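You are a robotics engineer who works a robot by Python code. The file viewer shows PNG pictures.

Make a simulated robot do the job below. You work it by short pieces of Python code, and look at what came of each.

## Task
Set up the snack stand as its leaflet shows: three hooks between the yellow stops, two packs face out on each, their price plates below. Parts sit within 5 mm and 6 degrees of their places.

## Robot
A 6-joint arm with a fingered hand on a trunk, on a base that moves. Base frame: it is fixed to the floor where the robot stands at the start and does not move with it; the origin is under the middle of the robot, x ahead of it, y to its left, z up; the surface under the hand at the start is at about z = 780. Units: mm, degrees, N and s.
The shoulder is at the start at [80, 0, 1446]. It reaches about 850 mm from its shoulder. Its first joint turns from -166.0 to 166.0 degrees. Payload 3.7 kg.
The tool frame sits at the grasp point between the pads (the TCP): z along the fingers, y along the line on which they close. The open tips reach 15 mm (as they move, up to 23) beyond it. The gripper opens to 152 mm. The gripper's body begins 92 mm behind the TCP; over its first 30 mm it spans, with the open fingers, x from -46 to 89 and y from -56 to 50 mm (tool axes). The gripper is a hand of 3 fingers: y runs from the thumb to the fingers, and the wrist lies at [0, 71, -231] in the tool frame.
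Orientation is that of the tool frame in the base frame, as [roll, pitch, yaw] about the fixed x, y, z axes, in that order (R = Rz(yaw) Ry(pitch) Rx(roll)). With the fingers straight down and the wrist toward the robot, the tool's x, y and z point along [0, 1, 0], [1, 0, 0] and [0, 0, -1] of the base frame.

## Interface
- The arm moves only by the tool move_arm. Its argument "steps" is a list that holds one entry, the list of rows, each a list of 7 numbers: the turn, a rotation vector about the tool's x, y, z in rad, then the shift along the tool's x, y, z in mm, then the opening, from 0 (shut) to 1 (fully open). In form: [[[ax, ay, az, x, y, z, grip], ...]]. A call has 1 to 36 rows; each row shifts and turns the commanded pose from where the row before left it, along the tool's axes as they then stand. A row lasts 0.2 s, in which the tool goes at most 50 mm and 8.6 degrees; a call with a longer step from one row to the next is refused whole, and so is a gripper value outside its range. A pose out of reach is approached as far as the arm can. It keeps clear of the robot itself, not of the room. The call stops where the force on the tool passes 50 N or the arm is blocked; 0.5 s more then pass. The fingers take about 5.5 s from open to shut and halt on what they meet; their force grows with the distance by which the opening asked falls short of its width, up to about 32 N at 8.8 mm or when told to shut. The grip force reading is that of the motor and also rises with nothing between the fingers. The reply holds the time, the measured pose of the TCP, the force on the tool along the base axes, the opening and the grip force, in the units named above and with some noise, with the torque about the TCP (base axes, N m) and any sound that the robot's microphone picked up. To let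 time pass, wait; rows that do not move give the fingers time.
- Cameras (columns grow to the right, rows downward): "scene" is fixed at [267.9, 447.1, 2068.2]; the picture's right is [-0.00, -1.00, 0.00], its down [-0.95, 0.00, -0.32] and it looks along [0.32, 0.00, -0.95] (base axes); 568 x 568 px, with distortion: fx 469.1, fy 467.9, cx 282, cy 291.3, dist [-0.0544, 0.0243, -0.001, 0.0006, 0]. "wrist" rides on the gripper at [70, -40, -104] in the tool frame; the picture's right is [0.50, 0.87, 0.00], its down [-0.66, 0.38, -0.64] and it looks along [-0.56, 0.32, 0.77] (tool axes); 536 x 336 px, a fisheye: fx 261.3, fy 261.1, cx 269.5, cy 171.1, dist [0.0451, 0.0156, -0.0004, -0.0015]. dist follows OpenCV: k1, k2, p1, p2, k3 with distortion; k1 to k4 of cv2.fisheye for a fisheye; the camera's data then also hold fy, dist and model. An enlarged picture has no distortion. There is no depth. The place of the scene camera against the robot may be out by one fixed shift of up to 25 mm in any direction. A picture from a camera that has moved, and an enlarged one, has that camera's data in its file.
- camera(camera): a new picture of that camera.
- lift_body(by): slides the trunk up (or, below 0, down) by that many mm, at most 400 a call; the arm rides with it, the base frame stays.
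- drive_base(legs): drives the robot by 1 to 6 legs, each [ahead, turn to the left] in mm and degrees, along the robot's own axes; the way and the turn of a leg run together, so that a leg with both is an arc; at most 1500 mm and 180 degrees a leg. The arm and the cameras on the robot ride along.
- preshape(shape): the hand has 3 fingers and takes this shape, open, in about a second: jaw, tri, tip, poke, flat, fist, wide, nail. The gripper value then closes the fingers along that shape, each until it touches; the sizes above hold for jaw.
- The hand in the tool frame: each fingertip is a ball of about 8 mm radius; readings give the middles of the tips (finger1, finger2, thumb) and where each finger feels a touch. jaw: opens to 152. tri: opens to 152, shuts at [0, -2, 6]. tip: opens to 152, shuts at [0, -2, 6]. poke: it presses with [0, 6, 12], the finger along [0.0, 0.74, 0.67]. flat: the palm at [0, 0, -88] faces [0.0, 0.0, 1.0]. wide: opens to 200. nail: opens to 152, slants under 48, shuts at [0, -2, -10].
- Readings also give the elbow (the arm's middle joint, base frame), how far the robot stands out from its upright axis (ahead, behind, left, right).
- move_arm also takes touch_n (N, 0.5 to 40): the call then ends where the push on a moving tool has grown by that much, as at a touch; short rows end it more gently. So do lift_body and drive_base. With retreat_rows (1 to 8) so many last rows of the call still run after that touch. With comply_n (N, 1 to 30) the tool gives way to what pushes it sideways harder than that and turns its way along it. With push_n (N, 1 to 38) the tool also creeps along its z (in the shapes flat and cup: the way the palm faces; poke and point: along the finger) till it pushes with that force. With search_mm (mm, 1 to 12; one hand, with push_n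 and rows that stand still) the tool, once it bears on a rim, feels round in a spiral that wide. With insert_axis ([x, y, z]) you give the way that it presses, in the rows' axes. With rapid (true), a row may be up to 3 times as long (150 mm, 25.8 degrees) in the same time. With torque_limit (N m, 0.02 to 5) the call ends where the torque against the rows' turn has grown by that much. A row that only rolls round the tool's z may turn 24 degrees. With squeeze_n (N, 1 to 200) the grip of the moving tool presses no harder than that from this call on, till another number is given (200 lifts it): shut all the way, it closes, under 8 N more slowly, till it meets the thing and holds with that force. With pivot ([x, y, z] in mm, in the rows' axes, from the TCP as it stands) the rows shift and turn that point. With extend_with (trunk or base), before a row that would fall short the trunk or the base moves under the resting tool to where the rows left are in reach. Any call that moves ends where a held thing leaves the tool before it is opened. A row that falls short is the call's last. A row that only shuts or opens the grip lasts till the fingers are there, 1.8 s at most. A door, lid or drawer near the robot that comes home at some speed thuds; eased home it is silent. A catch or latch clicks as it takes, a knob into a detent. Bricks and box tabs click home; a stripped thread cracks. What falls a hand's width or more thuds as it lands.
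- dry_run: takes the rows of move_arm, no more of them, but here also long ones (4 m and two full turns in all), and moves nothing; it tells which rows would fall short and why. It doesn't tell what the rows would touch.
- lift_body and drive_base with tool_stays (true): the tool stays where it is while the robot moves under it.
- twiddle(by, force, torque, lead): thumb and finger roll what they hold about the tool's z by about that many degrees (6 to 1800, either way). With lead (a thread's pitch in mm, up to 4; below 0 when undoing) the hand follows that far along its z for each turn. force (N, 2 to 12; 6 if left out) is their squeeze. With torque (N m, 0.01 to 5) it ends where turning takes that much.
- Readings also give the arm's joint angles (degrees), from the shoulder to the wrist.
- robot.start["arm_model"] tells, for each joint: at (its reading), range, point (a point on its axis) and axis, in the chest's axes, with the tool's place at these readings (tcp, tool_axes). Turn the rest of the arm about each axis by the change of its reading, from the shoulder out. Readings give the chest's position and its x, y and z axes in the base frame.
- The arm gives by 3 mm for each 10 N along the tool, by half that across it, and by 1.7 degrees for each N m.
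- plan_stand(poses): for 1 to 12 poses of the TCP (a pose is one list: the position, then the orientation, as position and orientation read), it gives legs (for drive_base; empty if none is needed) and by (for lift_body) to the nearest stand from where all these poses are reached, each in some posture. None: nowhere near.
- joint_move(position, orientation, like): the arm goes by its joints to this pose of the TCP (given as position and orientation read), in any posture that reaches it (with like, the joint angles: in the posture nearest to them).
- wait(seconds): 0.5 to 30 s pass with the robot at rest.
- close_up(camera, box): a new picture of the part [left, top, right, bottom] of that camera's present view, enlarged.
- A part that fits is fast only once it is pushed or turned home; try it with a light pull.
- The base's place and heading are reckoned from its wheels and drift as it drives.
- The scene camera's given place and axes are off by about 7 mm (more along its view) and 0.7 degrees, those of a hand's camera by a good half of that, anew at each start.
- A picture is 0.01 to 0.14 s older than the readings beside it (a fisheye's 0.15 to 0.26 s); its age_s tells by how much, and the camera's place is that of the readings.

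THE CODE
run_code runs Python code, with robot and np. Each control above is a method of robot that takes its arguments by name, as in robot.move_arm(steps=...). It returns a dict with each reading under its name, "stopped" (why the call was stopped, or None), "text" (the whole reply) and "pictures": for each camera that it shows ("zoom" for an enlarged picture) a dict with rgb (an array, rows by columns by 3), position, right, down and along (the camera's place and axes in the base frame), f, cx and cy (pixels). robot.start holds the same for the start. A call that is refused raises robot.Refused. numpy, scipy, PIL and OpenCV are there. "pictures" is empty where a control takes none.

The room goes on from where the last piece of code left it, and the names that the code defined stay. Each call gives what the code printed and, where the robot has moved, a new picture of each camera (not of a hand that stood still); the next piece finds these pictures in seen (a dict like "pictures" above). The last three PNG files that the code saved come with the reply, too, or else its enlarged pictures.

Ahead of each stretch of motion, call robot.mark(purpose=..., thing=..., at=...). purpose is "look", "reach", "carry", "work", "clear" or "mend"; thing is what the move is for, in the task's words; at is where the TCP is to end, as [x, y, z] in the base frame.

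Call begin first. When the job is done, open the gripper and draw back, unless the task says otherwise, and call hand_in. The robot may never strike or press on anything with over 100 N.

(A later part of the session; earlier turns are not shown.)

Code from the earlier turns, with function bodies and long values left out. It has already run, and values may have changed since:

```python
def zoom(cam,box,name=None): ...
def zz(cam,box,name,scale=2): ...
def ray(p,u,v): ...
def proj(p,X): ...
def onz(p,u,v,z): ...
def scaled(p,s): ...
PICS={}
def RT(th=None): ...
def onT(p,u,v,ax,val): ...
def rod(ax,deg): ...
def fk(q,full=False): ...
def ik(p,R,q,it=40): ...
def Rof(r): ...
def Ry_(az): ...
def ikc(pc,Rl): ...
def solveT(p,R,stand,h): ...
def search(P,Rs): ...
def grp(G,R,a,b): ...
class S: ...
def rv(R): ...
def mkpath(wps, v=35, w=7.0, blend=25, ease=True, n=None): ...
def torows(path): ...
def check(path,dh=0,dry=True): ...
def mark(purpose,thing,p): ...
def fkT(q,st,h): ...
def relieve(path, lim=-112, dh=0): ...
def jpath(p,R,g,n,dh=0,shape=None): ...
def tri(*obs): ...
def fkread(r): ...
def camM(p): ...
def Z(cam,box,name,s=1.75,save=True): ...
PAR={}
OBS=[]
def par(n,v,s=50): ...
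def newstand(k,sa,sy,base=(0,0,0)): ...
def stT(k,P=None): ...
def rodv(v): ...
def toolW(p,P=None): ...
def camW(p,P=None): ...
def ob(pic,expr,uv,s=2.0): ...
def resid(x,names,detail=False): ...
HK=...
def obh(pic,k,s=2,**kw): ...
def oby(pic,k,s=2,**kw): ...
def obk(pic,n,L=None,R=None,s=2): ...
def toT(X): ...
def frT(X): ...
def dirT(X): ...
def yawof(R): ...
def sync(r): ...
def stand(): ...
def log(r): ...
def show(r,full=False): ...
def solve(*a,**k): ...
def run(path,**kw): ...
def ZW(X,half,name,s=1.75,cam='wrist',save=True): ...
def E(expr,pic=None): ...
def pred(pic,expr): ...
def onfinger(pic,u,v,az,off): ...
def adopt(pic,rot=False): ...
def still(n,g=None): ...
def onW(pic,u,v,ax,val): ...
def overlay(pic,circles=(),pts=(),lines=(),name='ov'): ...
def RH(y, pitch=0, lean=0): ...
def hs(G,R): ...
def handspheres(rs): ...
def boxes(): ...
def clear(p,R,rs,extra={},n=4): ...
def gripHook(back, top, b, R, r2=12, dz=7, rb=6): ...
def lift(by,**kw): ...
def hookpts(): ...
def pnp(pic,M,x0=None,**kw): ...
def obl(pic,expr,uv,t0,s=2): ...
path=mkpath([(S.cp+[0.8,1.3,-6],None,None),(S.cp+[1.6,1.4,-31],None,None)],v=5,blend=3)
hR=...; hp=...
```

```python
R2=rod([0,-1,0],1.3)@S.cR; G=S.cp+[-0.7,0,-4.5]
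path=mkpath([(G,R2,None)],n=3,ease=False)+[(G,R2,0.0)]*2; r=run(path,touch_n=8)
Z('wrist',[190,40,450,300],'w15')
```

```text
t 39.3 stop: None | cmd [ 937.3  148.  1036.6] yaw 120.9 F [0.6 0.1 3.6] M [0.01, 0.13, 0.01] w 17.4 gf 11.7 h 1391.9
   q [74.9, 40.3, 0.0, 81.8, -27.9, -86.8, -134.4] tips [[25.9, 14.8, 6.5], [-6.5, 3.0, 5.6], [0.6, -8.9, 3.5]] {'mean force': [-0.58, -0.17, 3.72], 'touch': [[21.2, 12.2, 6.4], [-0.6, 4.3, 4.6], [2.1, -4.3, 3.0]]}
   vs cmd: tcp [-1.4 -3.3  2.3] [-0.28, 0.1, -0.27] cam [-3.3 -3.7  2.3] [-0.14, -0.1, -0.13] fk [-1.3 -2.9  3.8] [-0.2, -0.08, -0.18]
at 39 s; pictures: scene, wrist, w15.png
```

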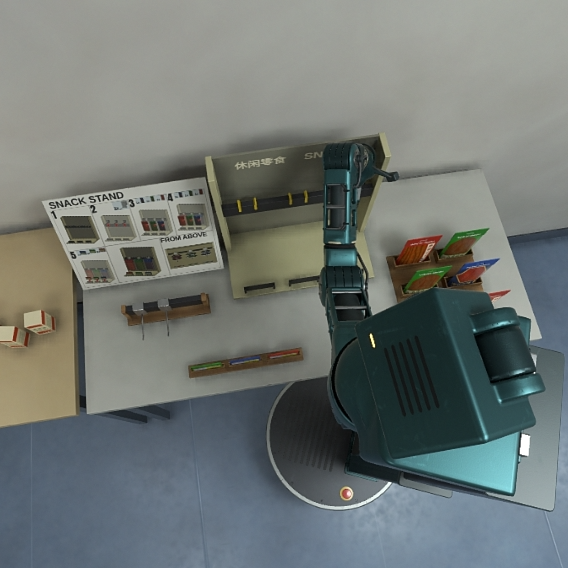

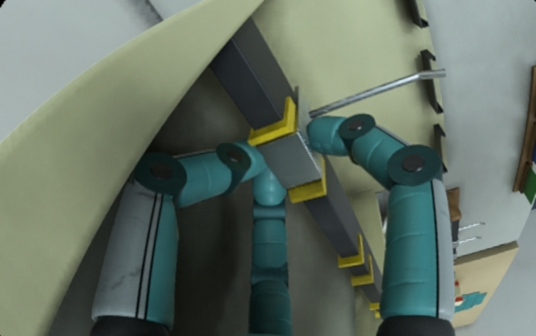

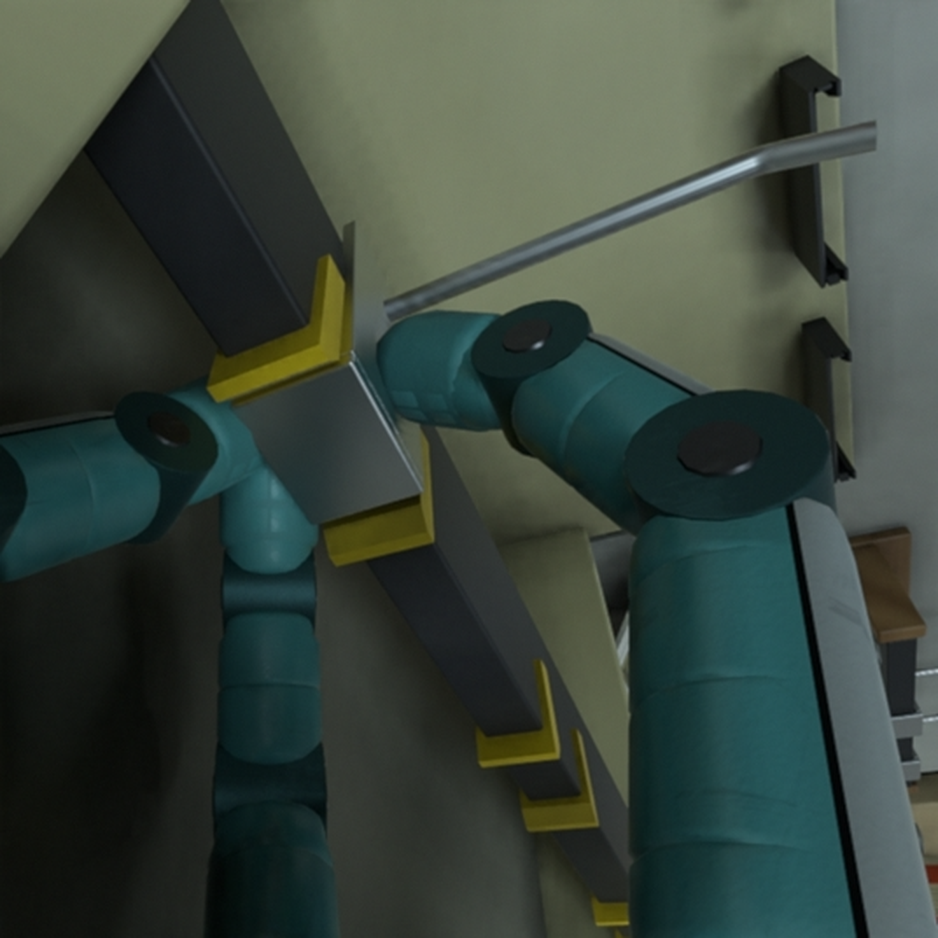

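```python
oby('w15',0,RO=(329,253),RI=(345,281)); oby('w15',1,RO=(541,658),LI=(578,728))
obl('w15','(ra,$,rz)',(150,59),100); obl('w15','(ra,$,rz)',(307,323),125); obl('w15','(ra+rd,$,rz)',(84,149),100); obl('w15','(ra+rd,$,rz)',(223,355),125); obl('w15','(ra+rd,$,rz)',(366,560),190)
ob('w15','(sa,sb+sw-sp,sz)',(585,527),3); ob('w15','(oa+od,sb+ow,oz)',(824,288)); ob('w15','(oa,sb+ow,oz)',(848,280)); ob('w15','(oa,sb-ow,sz)',(807,56)); ob('w15','(oa,sb+yp-ow,sz)',(824,317))
solve(('sb','r'))
hp,hR=pnp('w15',hookpts(),BR=(233,411),FR=(353,362),FL=(423,493),BL=(313,527),root=(387,310),bend=(760,162),tip=(876,136),DR=(355,221))
print('target',E('(ra-3,sb-yp,rz+3)'))
print('rack bar top corner',tri((camW(PICS['w9']),358,162),(camW(PICS['w2']),281,148),(camW(PICS['w3']),206,298))[0] if 0 else '')
def triW(*obs):
    A=np.zeros((3,3)); b=np.zeros(3); L=[ray(camW(PICS[o[0]]),o[1],o[2]) for o in obs]
    for o,d in L: M=np.eye(3)-np.outer(d,d); A+=M; b+=M@o
    X=np.linalg.solve(A,b); return X,[round(float(np.linalg.norm(np.cross(X-o,d))),1) for o,d in L]
print(triW(('w9',358,162),('w2',281,148),('w3',206,298),('hB',679,317)),PAR['hz'],PAR['ha'])
```

```text
chi2 244.6 n 556
sb=274.3(0.8), sback=968.5(0.9), ra=914.9(0.8), rd=14.13, rz=1041.3(1.5), rh=40.12
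  bad w12 (ra,nl6,rz-rh) [-11.5   2.7]
w15 pos [ 910.8  143.4 1043.8] rel [-24.1  -1.4   4.7] rot(roll,pitch,yaw) [-0.5 -1.2 -0.4] sd [0.2 0.3 0.4 0.4 0.3 0.3] res 3.5
target [ 911.9  144.3 1044.3]
rack bar top corner 
(array([755.4, 570. , 849. ]), [0.4, 0.2, 0.3, 0.3]) 851.6575399344553 751.5319509422809
at 39 s; pictures: none, as the robot has not moved
```

```python
def chain(*parts):
    # parts: callables that build a path from the present commanded pose
    keep=(S.cp,S.cR,S.g); out=[]
    for f in parts:
        out+=f(); S.cp,S.cR,S.g=out[-1]
    S.cp,S.cR,S.g=keep; return out
adopt('w15'); S.cp=S.cp+[1,2,-1.5]
mark('clear','hook',S.cp+[-7,0,24])
path=chain(lambda:[(S.cp+[-1.5*k,0,0.4*k],S.cR,0.26) for k in (0.5,1.5,2.7,4,4.2)],lambda:mkpath([(S.cp+[-1,0,22],None,None)],n=3,ease=False))
r=run(path)
RG=RH(120,7,19); G1=gripHook(PAR['ha']+PAR['hd'],PAR['hz'],PAR['hb1'],RG,r2=13.5,dz=8.5)
mark('reach','hook',G1)
path=mkpath([(S.cp+[-70,40,15],None,0.3),((790,520,985),RH(120,8,12),0.38),(G1+[0,-8,55],RG,0.38),(G1+[0,0,27],None,None)],v=42,blend=60); check(path)
print(min(clear(p,R,(30,30,30))[0][1] for p,R,g in path))
r=run(path)
Z('wrist',[150,30,390,270],'w16'); Z('scene',[315,160,385,230],'s16',1.2)
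print({n:pred('w16',HK[n].replace('#','1')).round().tolist() for n in HK})
```

```text
adopt [-2.5 -3.4  2.6] [-0.18, -0.22, -0.24]
t 42.6 stop: None | cmd [ 928.6  146.7 1061.3] yaw 120.9 F [-0.1  0.1  0.6] M [0.03, 0.03, 0.01] w 40.1 gf 0.0 h 1390.4
   q [74.9, 40.8, 0.0, 85.8, -27.8, -90.8, -136.6] tips [[25.1, 14.6, 6.1], [-23.3, 14.5, 5.7], [0.1, -28.7, 5.9]] {}
   vs cmd: tcp [-0.3  0.3 -2. ] [-0.14, 0.06, -0.16] cam [ 0.3  0.5 -2.7] [-0.16, -0.08, -0.16] fk [ 0.3  0.1 -2.3] [-0.18, 0.03, -0.09]
rows 17 min margin 3.8 at row 8 [  40.1   24.9    0.   106.   -38.3 -111.2 -111.4] last [ 16.6  37.5   0.   52.6 -30.5 -86.2 -65.2] 573
every row is in reach
fingertips at the last pose, as now bent (base frame): [[622.0, 782.0, 863.0], [659.0, 812.0, 876.0], [669.0, 768.0, 860.0]]
(4.0, 'f-90.2')
t 46.5 stop: None | cmd [771.9 672.9 875. ] yaw 122.9 F [-0.7 -0.3 -0.5] M [0.02, 0.03, 0.01] w 57.2 gf 0.1 h 1390.4
   q [17.1, 38.1, 0.0, 51.6, -30.4, -85.8, -65.4] tips [[31.6, 19.2, 5.8], [-32.3, 18.6, 5.6], [0.2, -36.9, 5.3]] {}
   vs cmd: tcp [ 3.2 -2.1 -0.4] [-0.2, 0.11, -0.07] cam [ 2.6 -1.   1.3] [-0.07, 0.17, -0.02] fk [ 3.4 -1.7  0.1] [-0.1, 0.2, -0.04]
{'FL': [622.0, 431.0], 'FR': [556.0, 322.0], 'BL': [509.0, 472.0], 'BR': [427.0, 376.0], 'root': [564.0, 229.0], 'bend': [949.0, 52.0], 'tip': [1064.0, 23.0], 'DR': [524.0, 129.0], 'DL': [586.0, 249.0]}
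at 46 s; pictures: scene, wrist, w16.png, s16.png
```

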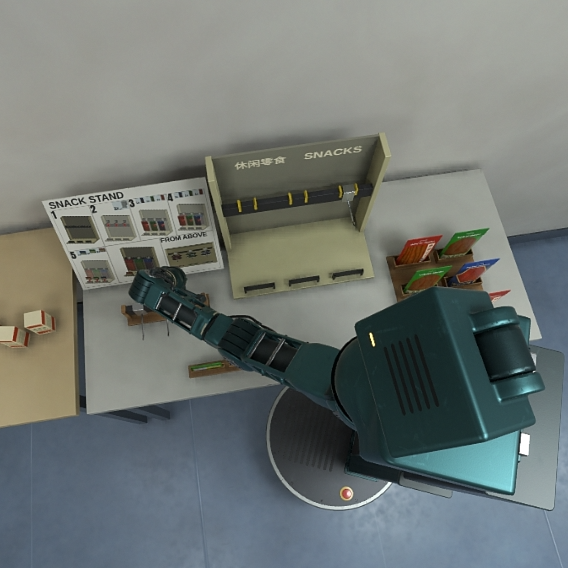

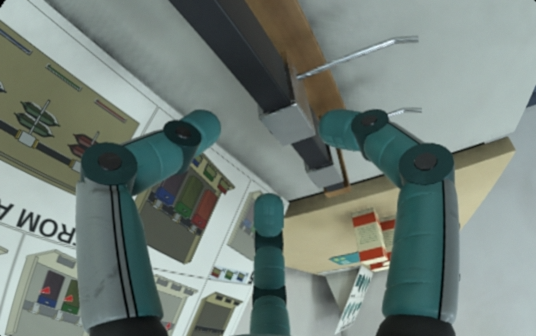

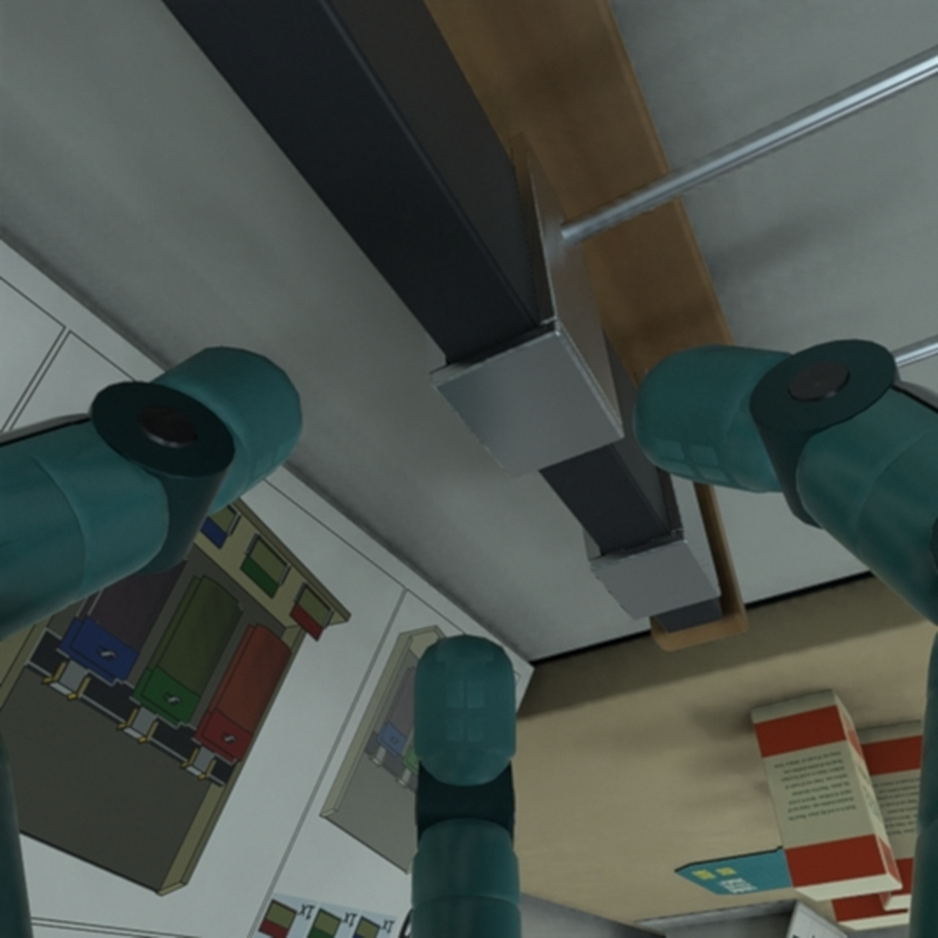

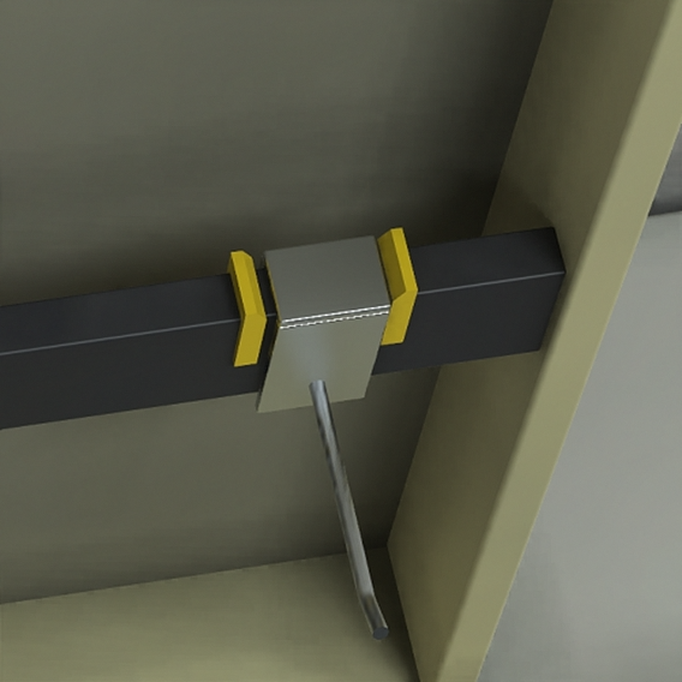

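```python
obh('w16',1,BR=(431,383),FR=(557,327),FL=(624,436),BL=(509,478),root=(564,236),DR=(523,134))
obh('w16',2,BR=(590,568),FR=(684,538),FL=(721,594),BL=(634,619))
solve(('wc','hb','ha','hz')); adopt('w16')
G1=gripHook(PAR['ha']+PAR['hd'],PAR['hz'],PAR['hb1'],RG,r2=14,dz=8.5); print(G1)
path=chain(lambda:mkpath([(G1,None,None)],v=12),lambda:still(1),lambda:still(3,0.0)); check(path,dry=False); r=run(path,squeeze_n=12)
Z('wrist',[190,40,450,300],'w17')
```

```text
chi2 251.1 n 576
wc0=2.0(0.7), wc1=-3.1(0.5), wc2=-0.1(1.0), wc3=-0.44, wc4=0.55, wc5=-0.33, ha=751.5(0.6), hz=852.0(1.1), hb0=604.7(0.8), hb1=674.8(0.8), hb2=744.8(0.8), hb3=606.8(0.8)
  bad w12 (ra,nl6,rz-rh) [-11.5   2.7]
   adopt [ 2.6 -1.5  0.8] [-0.1, 0.22, -0.08]
[771.6 672.8 848.2]
rows 8 min margin 10.3 at row 3 [ 16.6  39.1   0.   43.8 -30.9 -79.9 -61.4] last [ 16.6  39.1   0.   43.8 -30.9 -79.9 -61.4] 587
t 50.1 stop: None | cmd [771.6 672.8 848.2] yaw 123.0 F [ 2.2  0.5 -0.2] M [-0.02, 0.06, -0.01] w 24.0 gf 12.0 h 1390.4
   q [16.6, 39.8, 0.0, 41.8, -31.0, -79.1, -60.8] tips [[22.1, 13.5, 6.4], [-14.2, 7.8, 5.2], [-0.1, -15.2, 4.9]] {'mean force': [0.86, 0.13, -0.13], 'touch': [[18.1, 10.7, 6.4], [-8.6, 11.0, 4.1], [4.9, -12.5, 4.3]]}
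   vs cmd: tcp [ 1.6 -0.1 -3.7] [-0.25, 0.19, -0.17] cam [ 0.3 -0.1 -2.7] [0.06, 0.28, -0.15] fk [ 0.5  0.7 -2.7] [-0.13, 0.21, -0.06]
at 50 s; pictures: scene, wrist, w17.png
```

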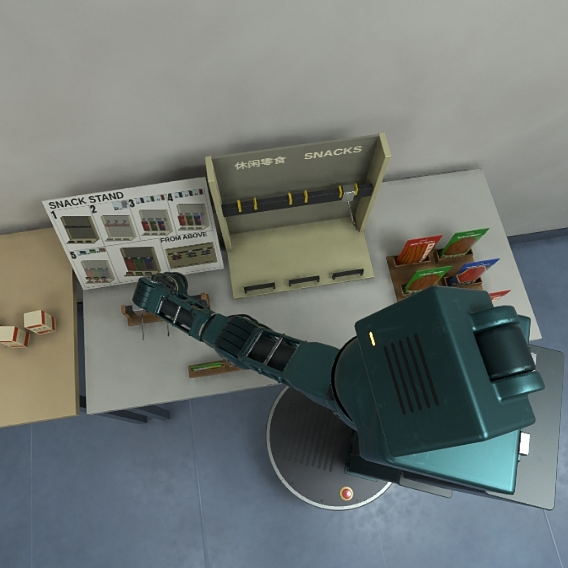

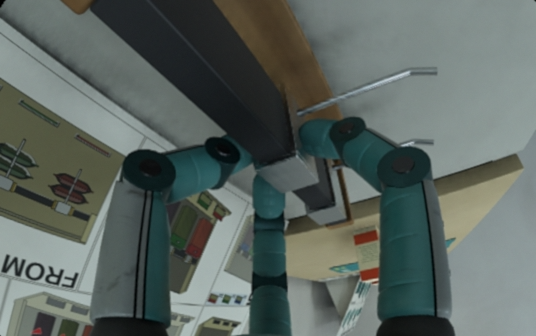

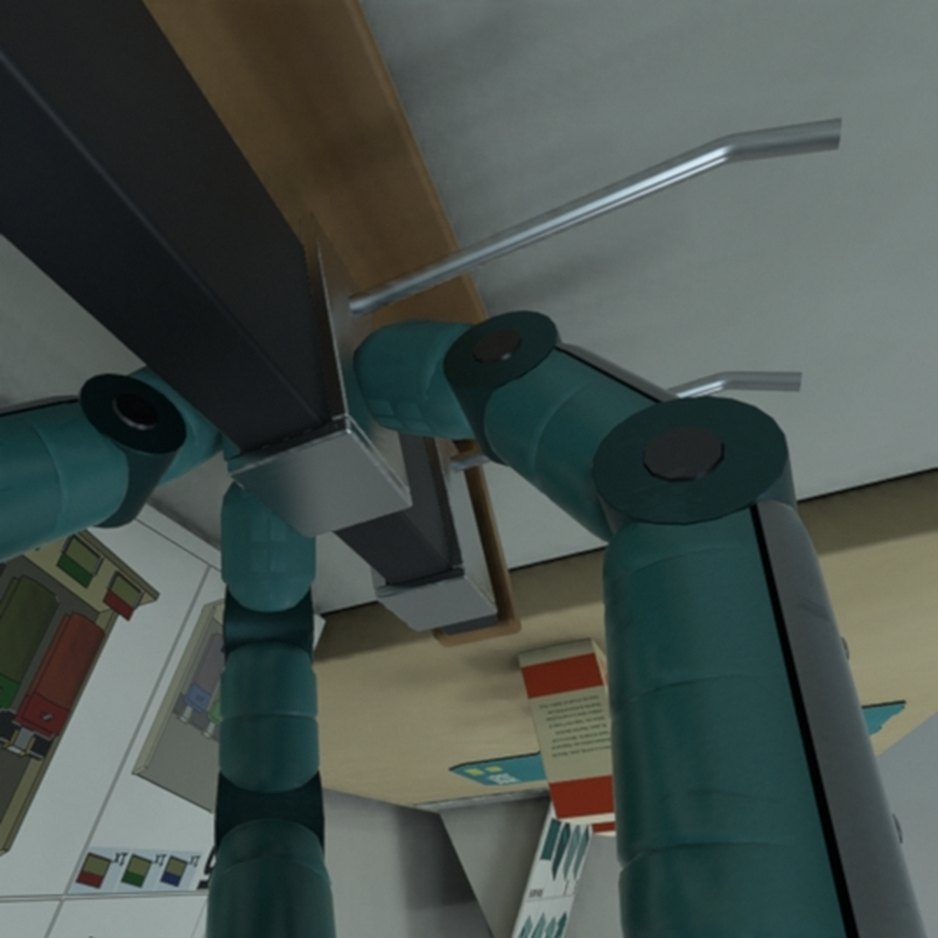

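```python
mark('carry','hook',E('(ra+18,sb,rz-2)'))
r=lift(52)
Z('wrist',[190,40,450,300],'w18')
```

```text
t 51.4 stop: None | cmd [771.6 672.8 900.2] yaw 123.0 F [ 0.1 -0.9 -0.1] M [-0.01, 0.0, -0.02] w 24.7 gf 12.1 h 1442.0
   q [16.5, 39.4, 0.0, 42.5, -31.0, -79.5, -60.9] tips [[22.8, 13.6, 5.9], [-12.9, 7.4, 4.1], [-0.2, -13.9, 3.8]] {'touch': [[18.4, 9.7, 7.0], [-8.3, 10.2, 4.1], [5.2, -10.6, 4.1]]}
   vs cmd: tcp [-1.7 -0.5 -2.5] [-0.2, 0.11, -0.07] cam [-1.9  0.1 -2.1] [-0.14, 0.11, -0.08] fk [-1.4  0.3 -3.5] [-0.24, 0.23, -0.06]
at 51 s; pictures: scene, wrist, w18.png
```

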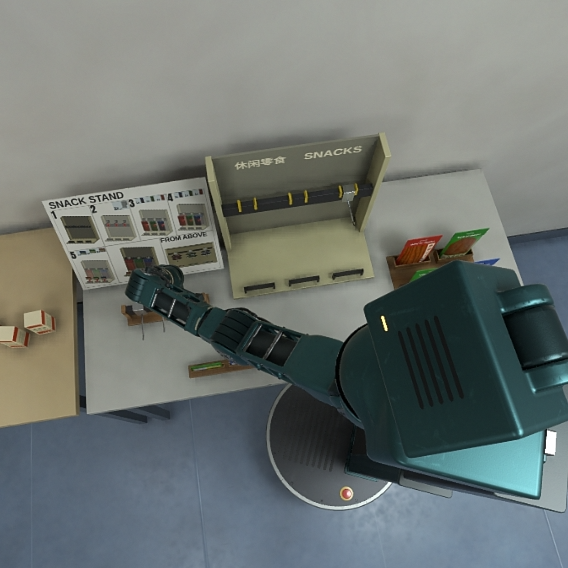

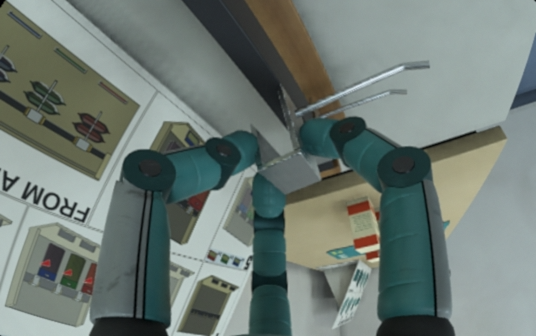

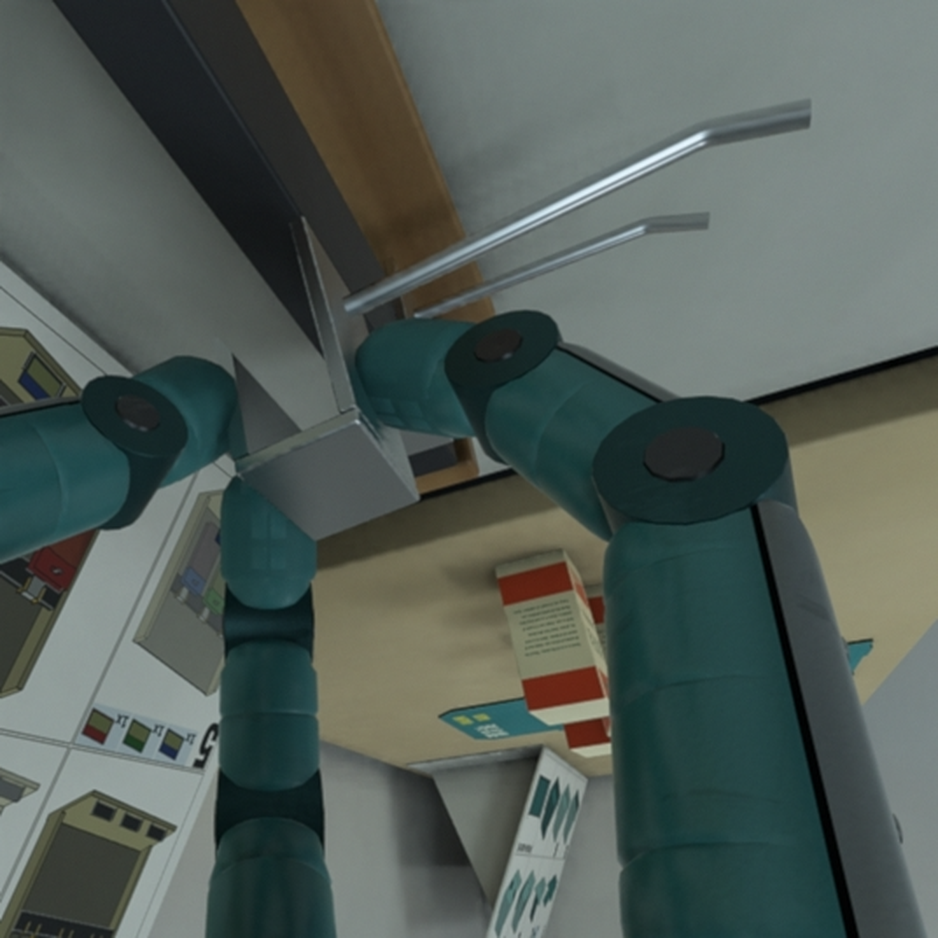

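```python
hp,hR=pnp('w18',hookpts(),BR=(236,472),FR=(358,417),FL=(421,499),BL=(316,541),root=(347,305),bend=(706,135),tip=(811,114),DR=(303,215))
adopt('w18'); w=rv(hR); dR=rodv([-w[0],-0.5,-w[2]]); rel=dR@(hp-S.cp); R2=dR@S.cR
H0=E('(ra-3-16,sb,rz+34)')-rel; print(H0,'final clear',clear(E('(ra-4.5,sb,rz+3)')-rel,R2,(26,15,15)))
path=mkpath([((790,560,990),None,None),((850,H0[1]+25,H0[2]),R2,None),(H0,None,None)],v=40,blend=70); check(path)
print(min(clear(p,R,(26,15,15))[0][1] for p,R,g in path))
r=run(path)
Z('wrist',[190,40,450,300],'w19')
```

```text
w18 pos [747.6 673.7 905.5] rel [-22.1   0.9   7.4] rot(roll,pitch,yaw) [-0.  -5.7 -0.9] sd [0.2 0.4 0.3 0.4 0.3 0.3] res 4.1
   adopt [-1.9  0.1 -2.1] [-0.14, 0.11, -0.08]
[ 918.1  273.7 1068.4] final clear [('rail', (0.4, 'f30.2')), ('stop01', (2.0, 'f150.2')), ('panel', (3.0, 'f-90.1')), ('stop0-1', (3.9, 'f-90.2'))]
rows 15 min margin 10.7 at row 10 [  59.3   23.8    0.   106.5  -19.3 -104.3 -118.7] last [  68.9   36.     0.    86.9  -14.4  -95.  -124. ] 489
every row is in reach
fingertips at the last pose, as now bent (base frame): [[839.0, 418.0, 1059.0], [870.0, 435.0, 1070.0], [874.0, 412.0, 1062.0]]
(4.8, 'f-90.2')
t 55.0 stop: None | cmd [ 918.1  273.7 1068.4] yaw 123.9 F [ 0.6  0.2 -0.3] M [0.04, -0.04, 0.03] w 25.0 gf 8.7 h 1441.9
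   q [68.8, 36.1, 0.0, 86.7, -14.6, -94.6, -123.7] tips [[22.8, 13.6, 5.9], [-13.1, 8.4, 3.3], [-0.2, -15.1, 3.7]] {'touch': [[17.7, 10.0, 6.6], [-7.8, 11.3, 4.1], [5.6, -11.9, 4.0]]}
   vs cmd: tcp [ 0.8 -1.4 -0.6] [0.01, -0.19, -0.3] cam [-0.2 -0.6 -0. ] [0.15, -0.24, -0.38] fk [ 1.1 -0.3 -0.3] [-0.01, -0.21, -0.23]
at 55 s; pictures: scene, wrist, w19.png
```

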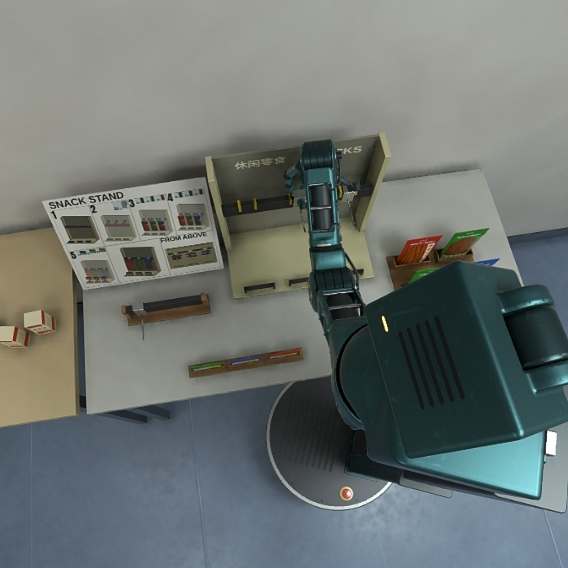

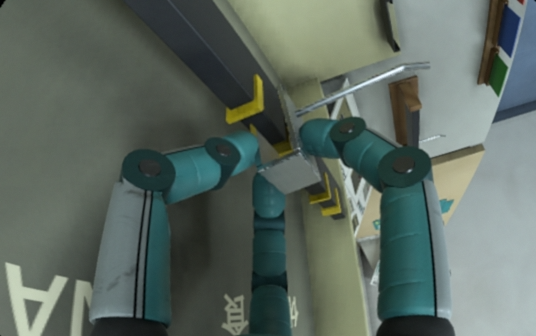

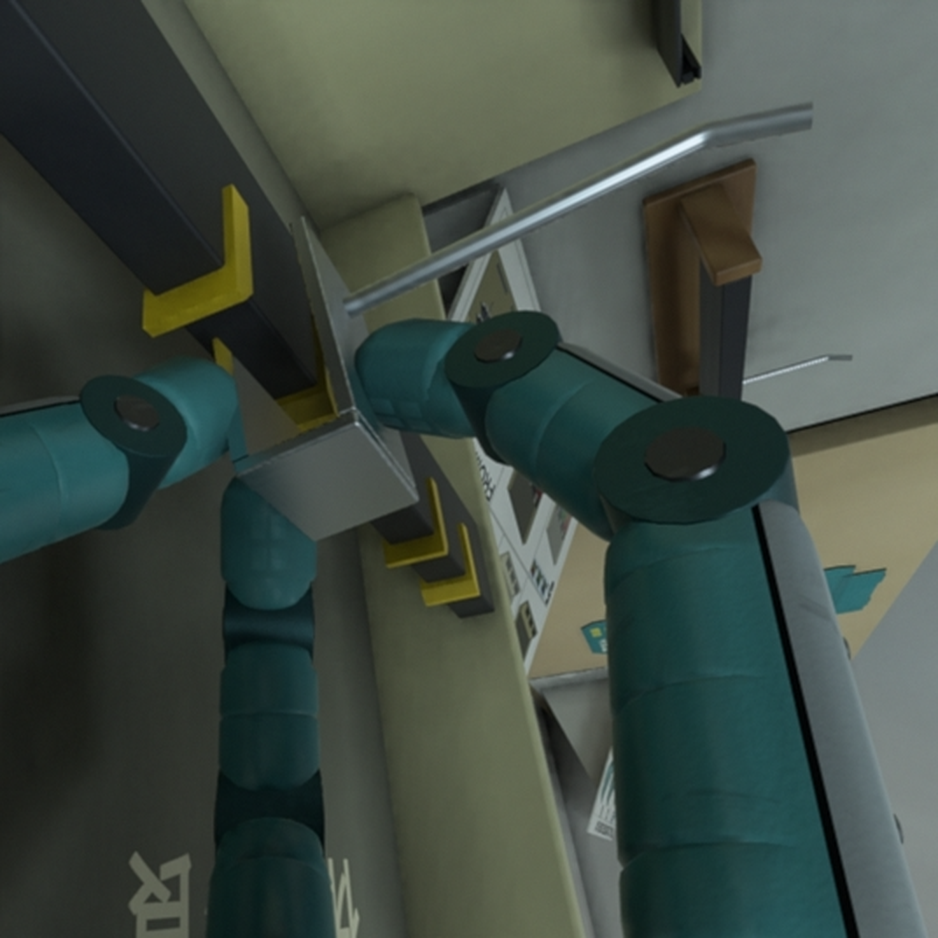

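```python
oby('w19',1,RO=(232,183),RI=(249,206)); oby('w19',2,RO=(433,477),LI=(463,521))
obl('w19','(ra,$,rz)',(12,0),200); obl('w19','(ra,$,rz)',(222,262),250); obl('w19','(ra+rd,$,rz)',(0,131),200); obl('w19','(ra+rd,$,rz)',(148,288),250)
ob('w19','(ra,sb+sw-sp,rz)',(494,611)); ob('w19','(ra+rd,sb+sw-sp,rz)',(461,618)); ob('w19','(sa,sb+sw-sp,sz)',(414,193),3); ob('w19','(oa+od,sb+yp+ow,oz)',(679,87)); ob('w19','(oa,sb+yp+ow,oz)',(702,77)); ob('w19','(ca,cb,cz)',(756,158),3)
solve(('wc','sb','r'))
hp,hR=pnp('w19',hookpts(),BR=(235,472),FR=(357,416),FL=(420,499),BL=(316,541),root=(348,307),bend=(708,137),tip=(812,116),DR=(303,217))
print('target',E('(ra-3,sb,rz+3)'))
adopt('w19'); w=rv(hR); dR=rodv([-w[0],0,-w[2]]); rel=dR@(hp-S.cp)
T1=E('(ra-3-1.5,sb,rz+33)')-rel; print(T1-S.cp)
if abs(T1-S.cp)[1]<4:
    path=mkpath([(T1-[8,0,0],dR@S.cR,None),(T1,None,None)],v=7,blend=4); r=run(path,touch_n=5)
    Z('wrist',[190,40,450,300],'w20')
```

```text
chi2 261.7 n 604
wc0=2.0(0.7), wc1=-3.2(0.5), wc2=-0.3(1.0), wc3=-0.47, wc4=0.57, wc5=-0.34, sb=274.2(0.7), sback=968.2(0.9), ra=915.1(0.7), rd=14.18, rz=1041.0(1.2), rh=40.10
  bad w12 (ra,nl6,rz-rh) [-12.1   2.7]
w19 pos [ 896.6  273.1 1075.7] rel [-22.    0.6   7.1] rot(roll,pitch,yaw) [ 0.9 -6.2 -0. ] sd [0.2 0.4 0.3 0.4 0.3 0.3] res 4.2
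target [ 912.1  274.2 1044. ]
   adopt [ 0.5 -1.2  0.2] [0.16, -0.24, -0.37]
[14.   1.1 -1.8]
t 56.3 stop: None | cmd [ 932.6  273.5 1066.8] yaw 123.9 F [-3.6 -0.6 -0.3] M [0.02, 0.12, -0.04] w 24.3 gf 12.1 h 1442.2
   q [68.1, 38.3, 0.0, 81.8, -15.5, -92.4, -123.2] tips [[22.8, 13.6, 5.9], [-13.1, 8.4, 3.3], [-0.2, -15.1, 3.7]] {'touch': [[17.7, 9.6, 6.7], [-8.4, 11.0, 4.3], [4.7, -11.2, 3.3]]}
   vs cmd: tcp [-1.4  1.4 -1.6] [-0.05, 0.3, 0.01] cam [-1.3  2.2 -0.8] [0.1, 0.28, -0.03] fk [-1.2  1.1 -1.2] [0.06, 0.23, 0.04]
at 56 s; pictures: scene, wrist, w20.png
```

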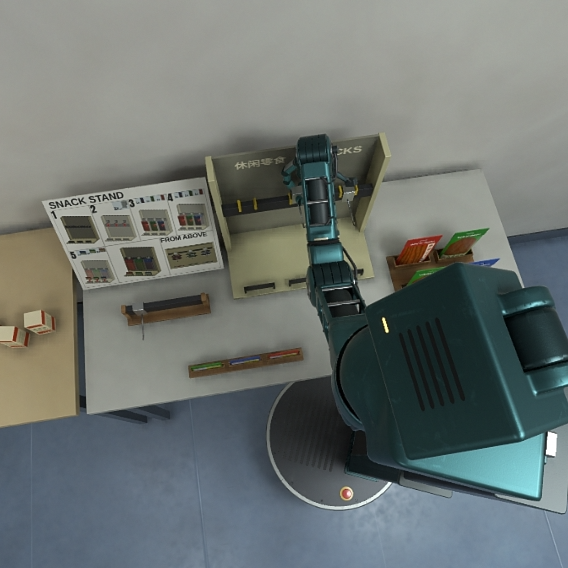

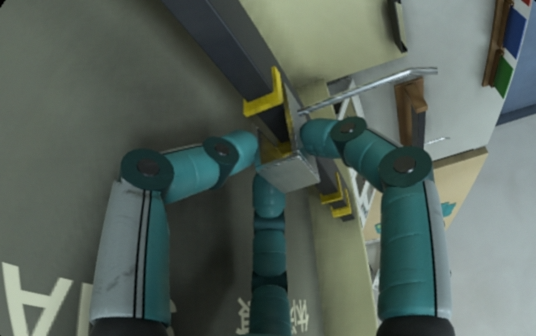

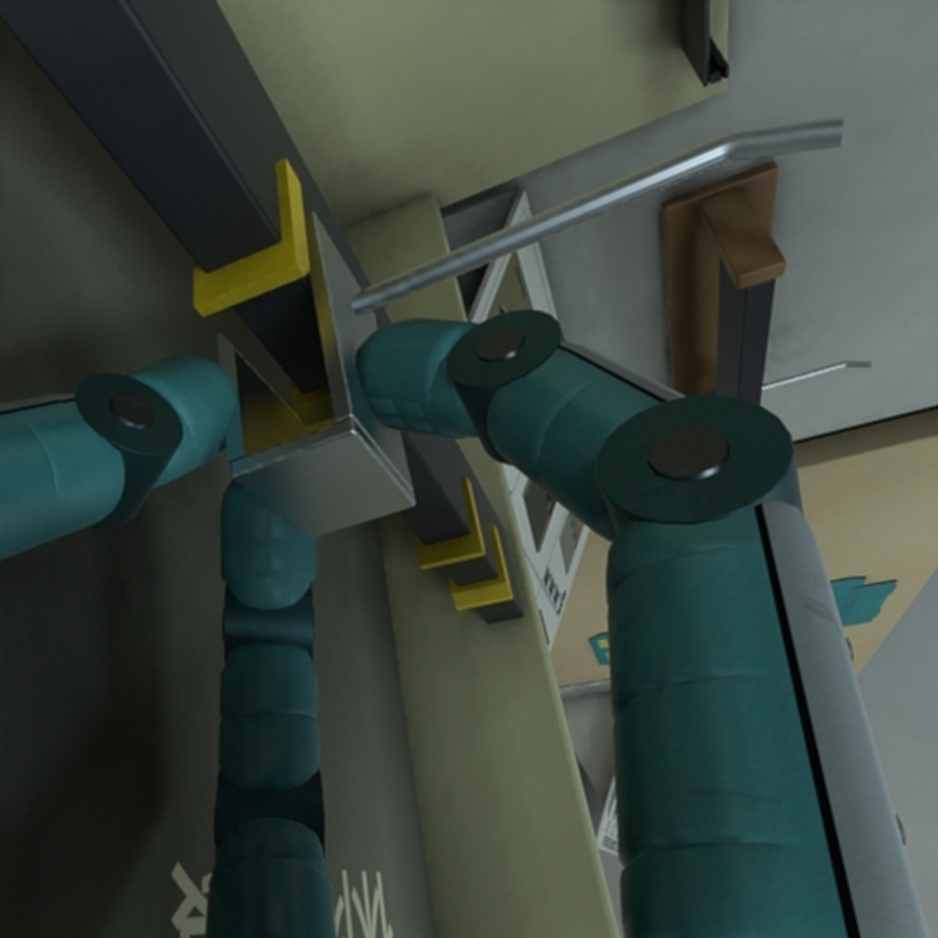

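```python
oby('w20',1,RO=(286,157),RI=(301,184)); oby('w20',2,RO=(468,476),LI=(495,522))
obl('w20','(ra,$,rz)',(112,0),200); obl('w20','(ra,$,rz)',(279,237),250); obl('w20','(ra+rd,$,rz)',(8,0),200); obl('w20','(ra+rd,$,rz)',(200,266),250)
ob('w20','(ra,sb+sw-sp,rz)',(523,617)); ob('w20','(ra+rd,sb+sw-sp,rz)',(488,624)); ob('w20','(sa,sb+sw-sp,sz)',(434,194),3); ob('w20','(oa+od,sb+yp+ow,oz)',(705,86)); ob('w20','(oa,sb+yp+ow,oz)',(729,76)); ob('w20','(ca,cb,cz)',(777,161),3)
solve(('sb','r'))
hp,hR=pnp('w20',hookpts(),BR=(230,474),FR=(354,424),FL=(416,503),BL=(312,539),root=(354,305),bend=(731,149),tip=(842,134),DR=(315,212))
tg=E('(ra-3,sb,rz+2.6)'); d=tg-hp; print('to go',d)
if abs(d[1])<2.5:
    path=mkpath([(S.cp+[0,d[1]*0.8,-5],None,None),(S.cp+[0,d[1]*0.8,d[2]-1.5],None,None)],v=5,blend=3); path+=[path[-1]]*2; r=run(path,touch_n=8)
    Z('wrist',[190,40,450,300],'w21')
```

```text
chi2 363.6 n 632
sb=274.3(0.7), sback=968.2(0.9), ra=915.4(0.6), rd=14.11, rz=1040.7(1.1), rh=40.10
  bad w12 (ra,nl6,rz-rh) [-12.6   2.7]
  bad w20 (ra,nl27,rz) [10.3 -3.1]
  bad w20 (ra+rd,nl29,rz) [-14.3   5.8]
w20 pos [ 909.5  275.6 1074.5] rel [-21.2   0.8   8.3] rot(roll,pitch,yaw) [-1.3 -2.   0.1] sd [0.2 0.4 0.3 0.4 0.3 0.3] res 4.9
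to go [  2.8  -1.4 -31.2]
t 59.0 stop: None | cmd [ 932.6  272.4 1034.2] yaw 123.8 F [-0.6 -0.8  2.7] M [0.01, 0.14, -0.16] w 24.8 gf 12.5 h 1443.1
   q [68.1, 36.3, 0.0, 78.7, -15.7, -87.4, -121.6] tips [[22.2, 13.0, 6.4], [-13.1, 8.4, 3.3], [0.1, -14.3, 3.9]] {'mean force': [0.06, 0.43, 2.11], 'touch': [[18.1, 9.6, 6.5], [-8.3, 12.0, 4.0], [4.0, -11.6, 3.7]]}
   vs cmd: tcp [-1.1  2.   0.5] [-0.03, 0.08, -0.21] cam [-1.6  2.4  1.7] [0.08, 0.1, -0.31] fk [-0.9  1.4  1.9] [-0.03, 0.12, -0.23]
at 59 s; pictures: scene, wrist, w21.png
```

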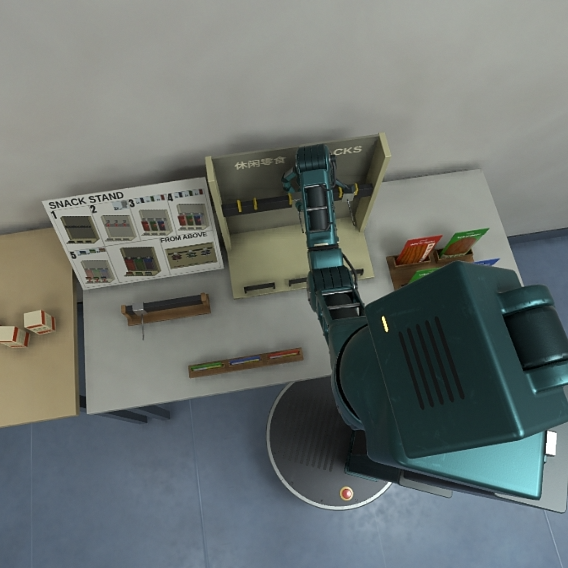

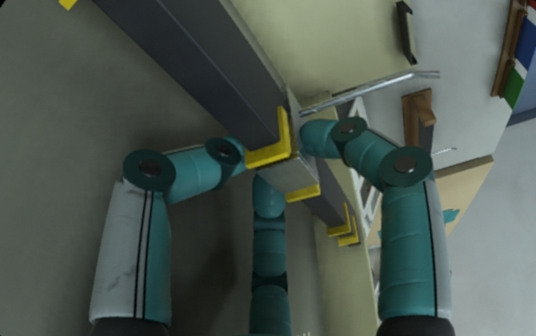

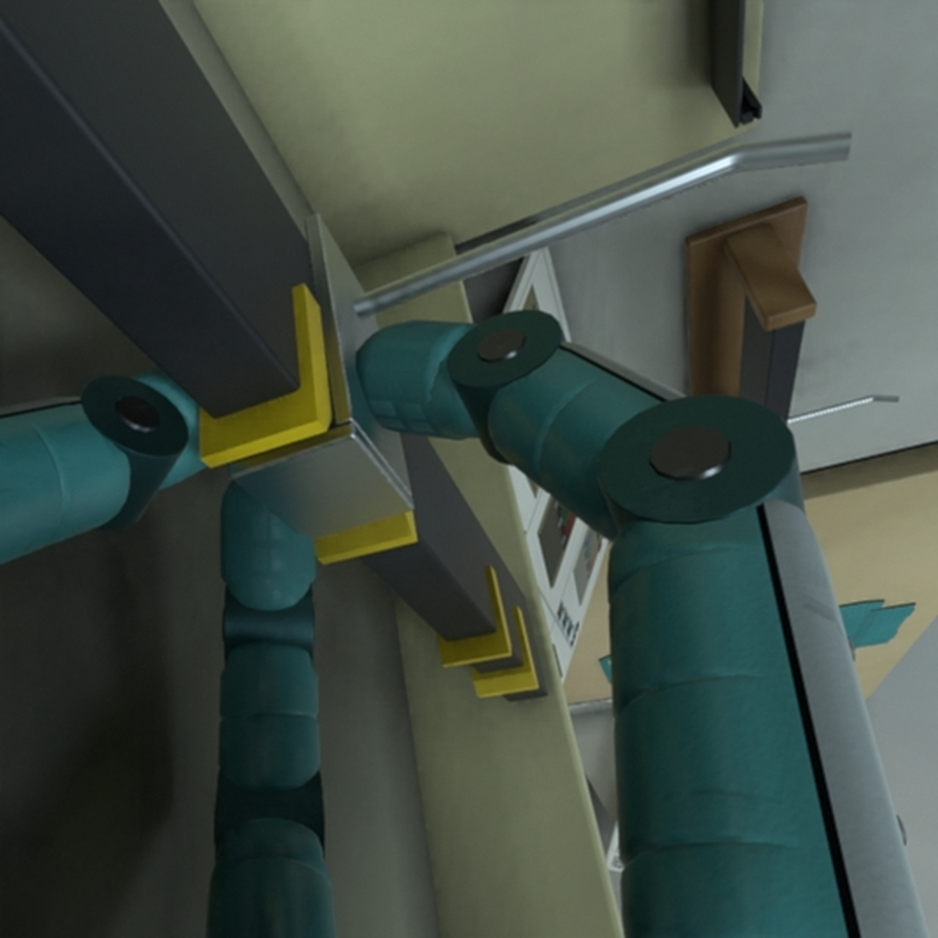

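```python
OBS[:]=[o for o in OBS if not any(k in o[1] for k in('nl6,','nl27,','nl29,'))]
oby('w21',1,RO=(303,283),RI=(320,307)); oby('w21',2,RO=(491,564),LI=(517,606))
obl('w21','(ra,$,rz)',(300,388),250); obl('w21','(ra+rd,$,rz)',(210,416),250)
ob('w21','(ra,sb+sw-sp,rz)',(547,694)); ob('w21','(ra+rd,sb+sw-sp,rz)',(508,702)); ob('w21','(sa,sb+sw-sp,sz)',(448,232),3); ob('w21','(oa+od,sb+yp+ow,oz)',(736,128)); ob('w21','(oa,sb+yp+ow,oz)',(763,117)); ob('w21','(ca,cb,cz)',(808,196),3)
solve(('sb','r'))
hp,hR=pnp('w21',hookpts(),BR=(230,476),FR=(353,427),FL=(414,507),BL=(311,540),root=(357,309),bend=(737,159),tip=(850,147),DR=(318,213))
tg=E('(ra-3,sb,rz+2.6)'); d=tg-hp; print('to go',d)
```

```text
chi2 238.8 n 650
sb=274.2(0.7), sback=968.0(0.9), ra=915.3(0.6), rd=14.24, rz=1040.7(1.0), rh=39.97
w21 pos [ 910.5  275.7 1044.4] rel [-20.8   1.2   8.7] rot(roll,pitch,yaw) [-1.2 -1.  -0.4] sd [0.2 0.4 0.3 0.4 0.3 0.3] res 5.5
to go [ 1.8 -1.5 -1.1]
at 59 s; pictures: none, as the robot has not moved
```

```python
mark('clear','hook',S.cp+[-5,0,32])
path=chain(lambda:[(S.cp+[-1.2*k,0,0.4*k],S.cR,0.235) for k in (0.7,2,3,3.1)],lambda:mkpath([(S.cp+[-0.5,0,30],None,None)],n=3,ease=False))
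r=run(path); S.cp=S.mp.copy()
RG=RH(120,7,22); G2=gripHook(PAR['ha']+PAR['hd'],PAR['hz'],PAR['hb2'],RG,r2=12.5,dz=7.5)
st,h=stand(); print(solveT(G2,RG,st,1320))
mark('reach','hook',G2); dh=1320-h
path=mkpath([(S.cp+[-65,40,12],None,0.3),((800,540,1050),None,0.38),(G2+[0,0,27-dh],RG,0.38)],v=42,blend=60); check(path)
print(min(clear(p,R,(30,30,30))[0][1] for p,R,g in path))
r=run(path); r=lift(dh)
Z('wrist',[150,30,390,270],'w22'); Z('scene',[265,165,335,235],'s22',1.2)
print({n:pred('w22',HK[n].replace('#','2')).round().tolist() for n in HK})
```

```text
t 61.7 stop: None | cmd [ 928.4  272.4 1065.4] yaw 123.8 F [-0.3 -0.7 -0.4] M [-0.01, 0.0, -0.02] w 34.6 gf 0.0 h 1443.1
   q [68.1, 37.5, 0.0, 83.2, -15.6, -92.6, -123.3] tips [[22.2, 13.0, 6.4], [-20.5, 12.3, 4.5], [-0.3, -22.9, 5.2]] {}
   vs cmd: tcp [ 1.1  1.4 -1.2] [-0.14, -0.11, 0.03] cam [ 1.1  3.4 -0.3] [0.02, -0.21, 0.02] fk [0.8 1.6 0.2] [-0.06, -0.09, 0.02]
(np.float64(6.386893076689148), array([ 12.7,  50. ,   0. ,  37.3, -29. , -83.5, -59.5]), np.float64(594.453361727198))
rows 15 min margin 6.0 at row 7 [  34.7   27.6    0.    99.   -29.9 -109.   -99.6] last [ 12.7  48.8   0.   45.6 -28.8 -89.7 -62.9] 584
every row is in reach
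fingertips at the last pose, as now bent (base frame): [[611.0, 853.0, 990.0], [643.0, 877.0, 1003.0], [652.0, 841.0, 988.0]]
(0.7, 'f-90.2')
t 65.3 stop: None | cmd [772.3 742.5 999.5] yaw 123.7 F [ 0.3 -0.1 -0.3] M [0.0, 0.0, 0.01] w 57.5 gf 0.1 h 1443.1
   q [12.7, 48.9, 0.0, 45.4, -29.3, -89.9, -62.8] tips [[32.8, 18.4, 5.9], [-31.5, 19.4, 5.9], [0.4, -37.1, 6.2]] {}
   vs cmd: tcp [ 0.8 -2.1  0.2] [-0.47, -0.21, -0.19] cam [-0.4 -1.1 -0.2] [-0.36, -0.14, -0.24] fk [ 0.8 -2.2 -0. ] [-0.4, -0.21, -0.25]
t 67.3 stop: None | cmd [772.3 742.5 876.4] yaw 123.7 F [-0.1 -0.4  0.8] M [-0.02, 0.0, 0.0] w 57.5 gf 0.1 h 1319.2
   q [12.7, 48.8, 0.0, 45.8, -29.2, -90.1, -63.0] tips [[32.8, 18.4, 5.9], [-31.5, 19.4, 5.9], [0.4, -37.1, 6.2]] {}
   vs cmd: tcp [ 1.2 -1.9 -0.5] [-0.39, -0.16, -0.06] cam [-1.5 -1.6 -1.8] [-0.32, -0.16, -0.2] fk [ 0.8 -1.5 -0. ] [-0.33, -0.15, -0.16]
{'FL': [604.0, 444.0], 'FR': [536.0, 345.0], 'BL': [492.0, 483.0], 'BR': [409.0, 396.0], 'root': [544.0, 238.0], 'bend': [929.0, 63.0], 'tip': [1044.0, 37.0], 'DR': [503.0, 137.0], 'DL': [567.0, 253.0]}
at 67 s; pictures: scene, wrist, w22.png, s22.png
```

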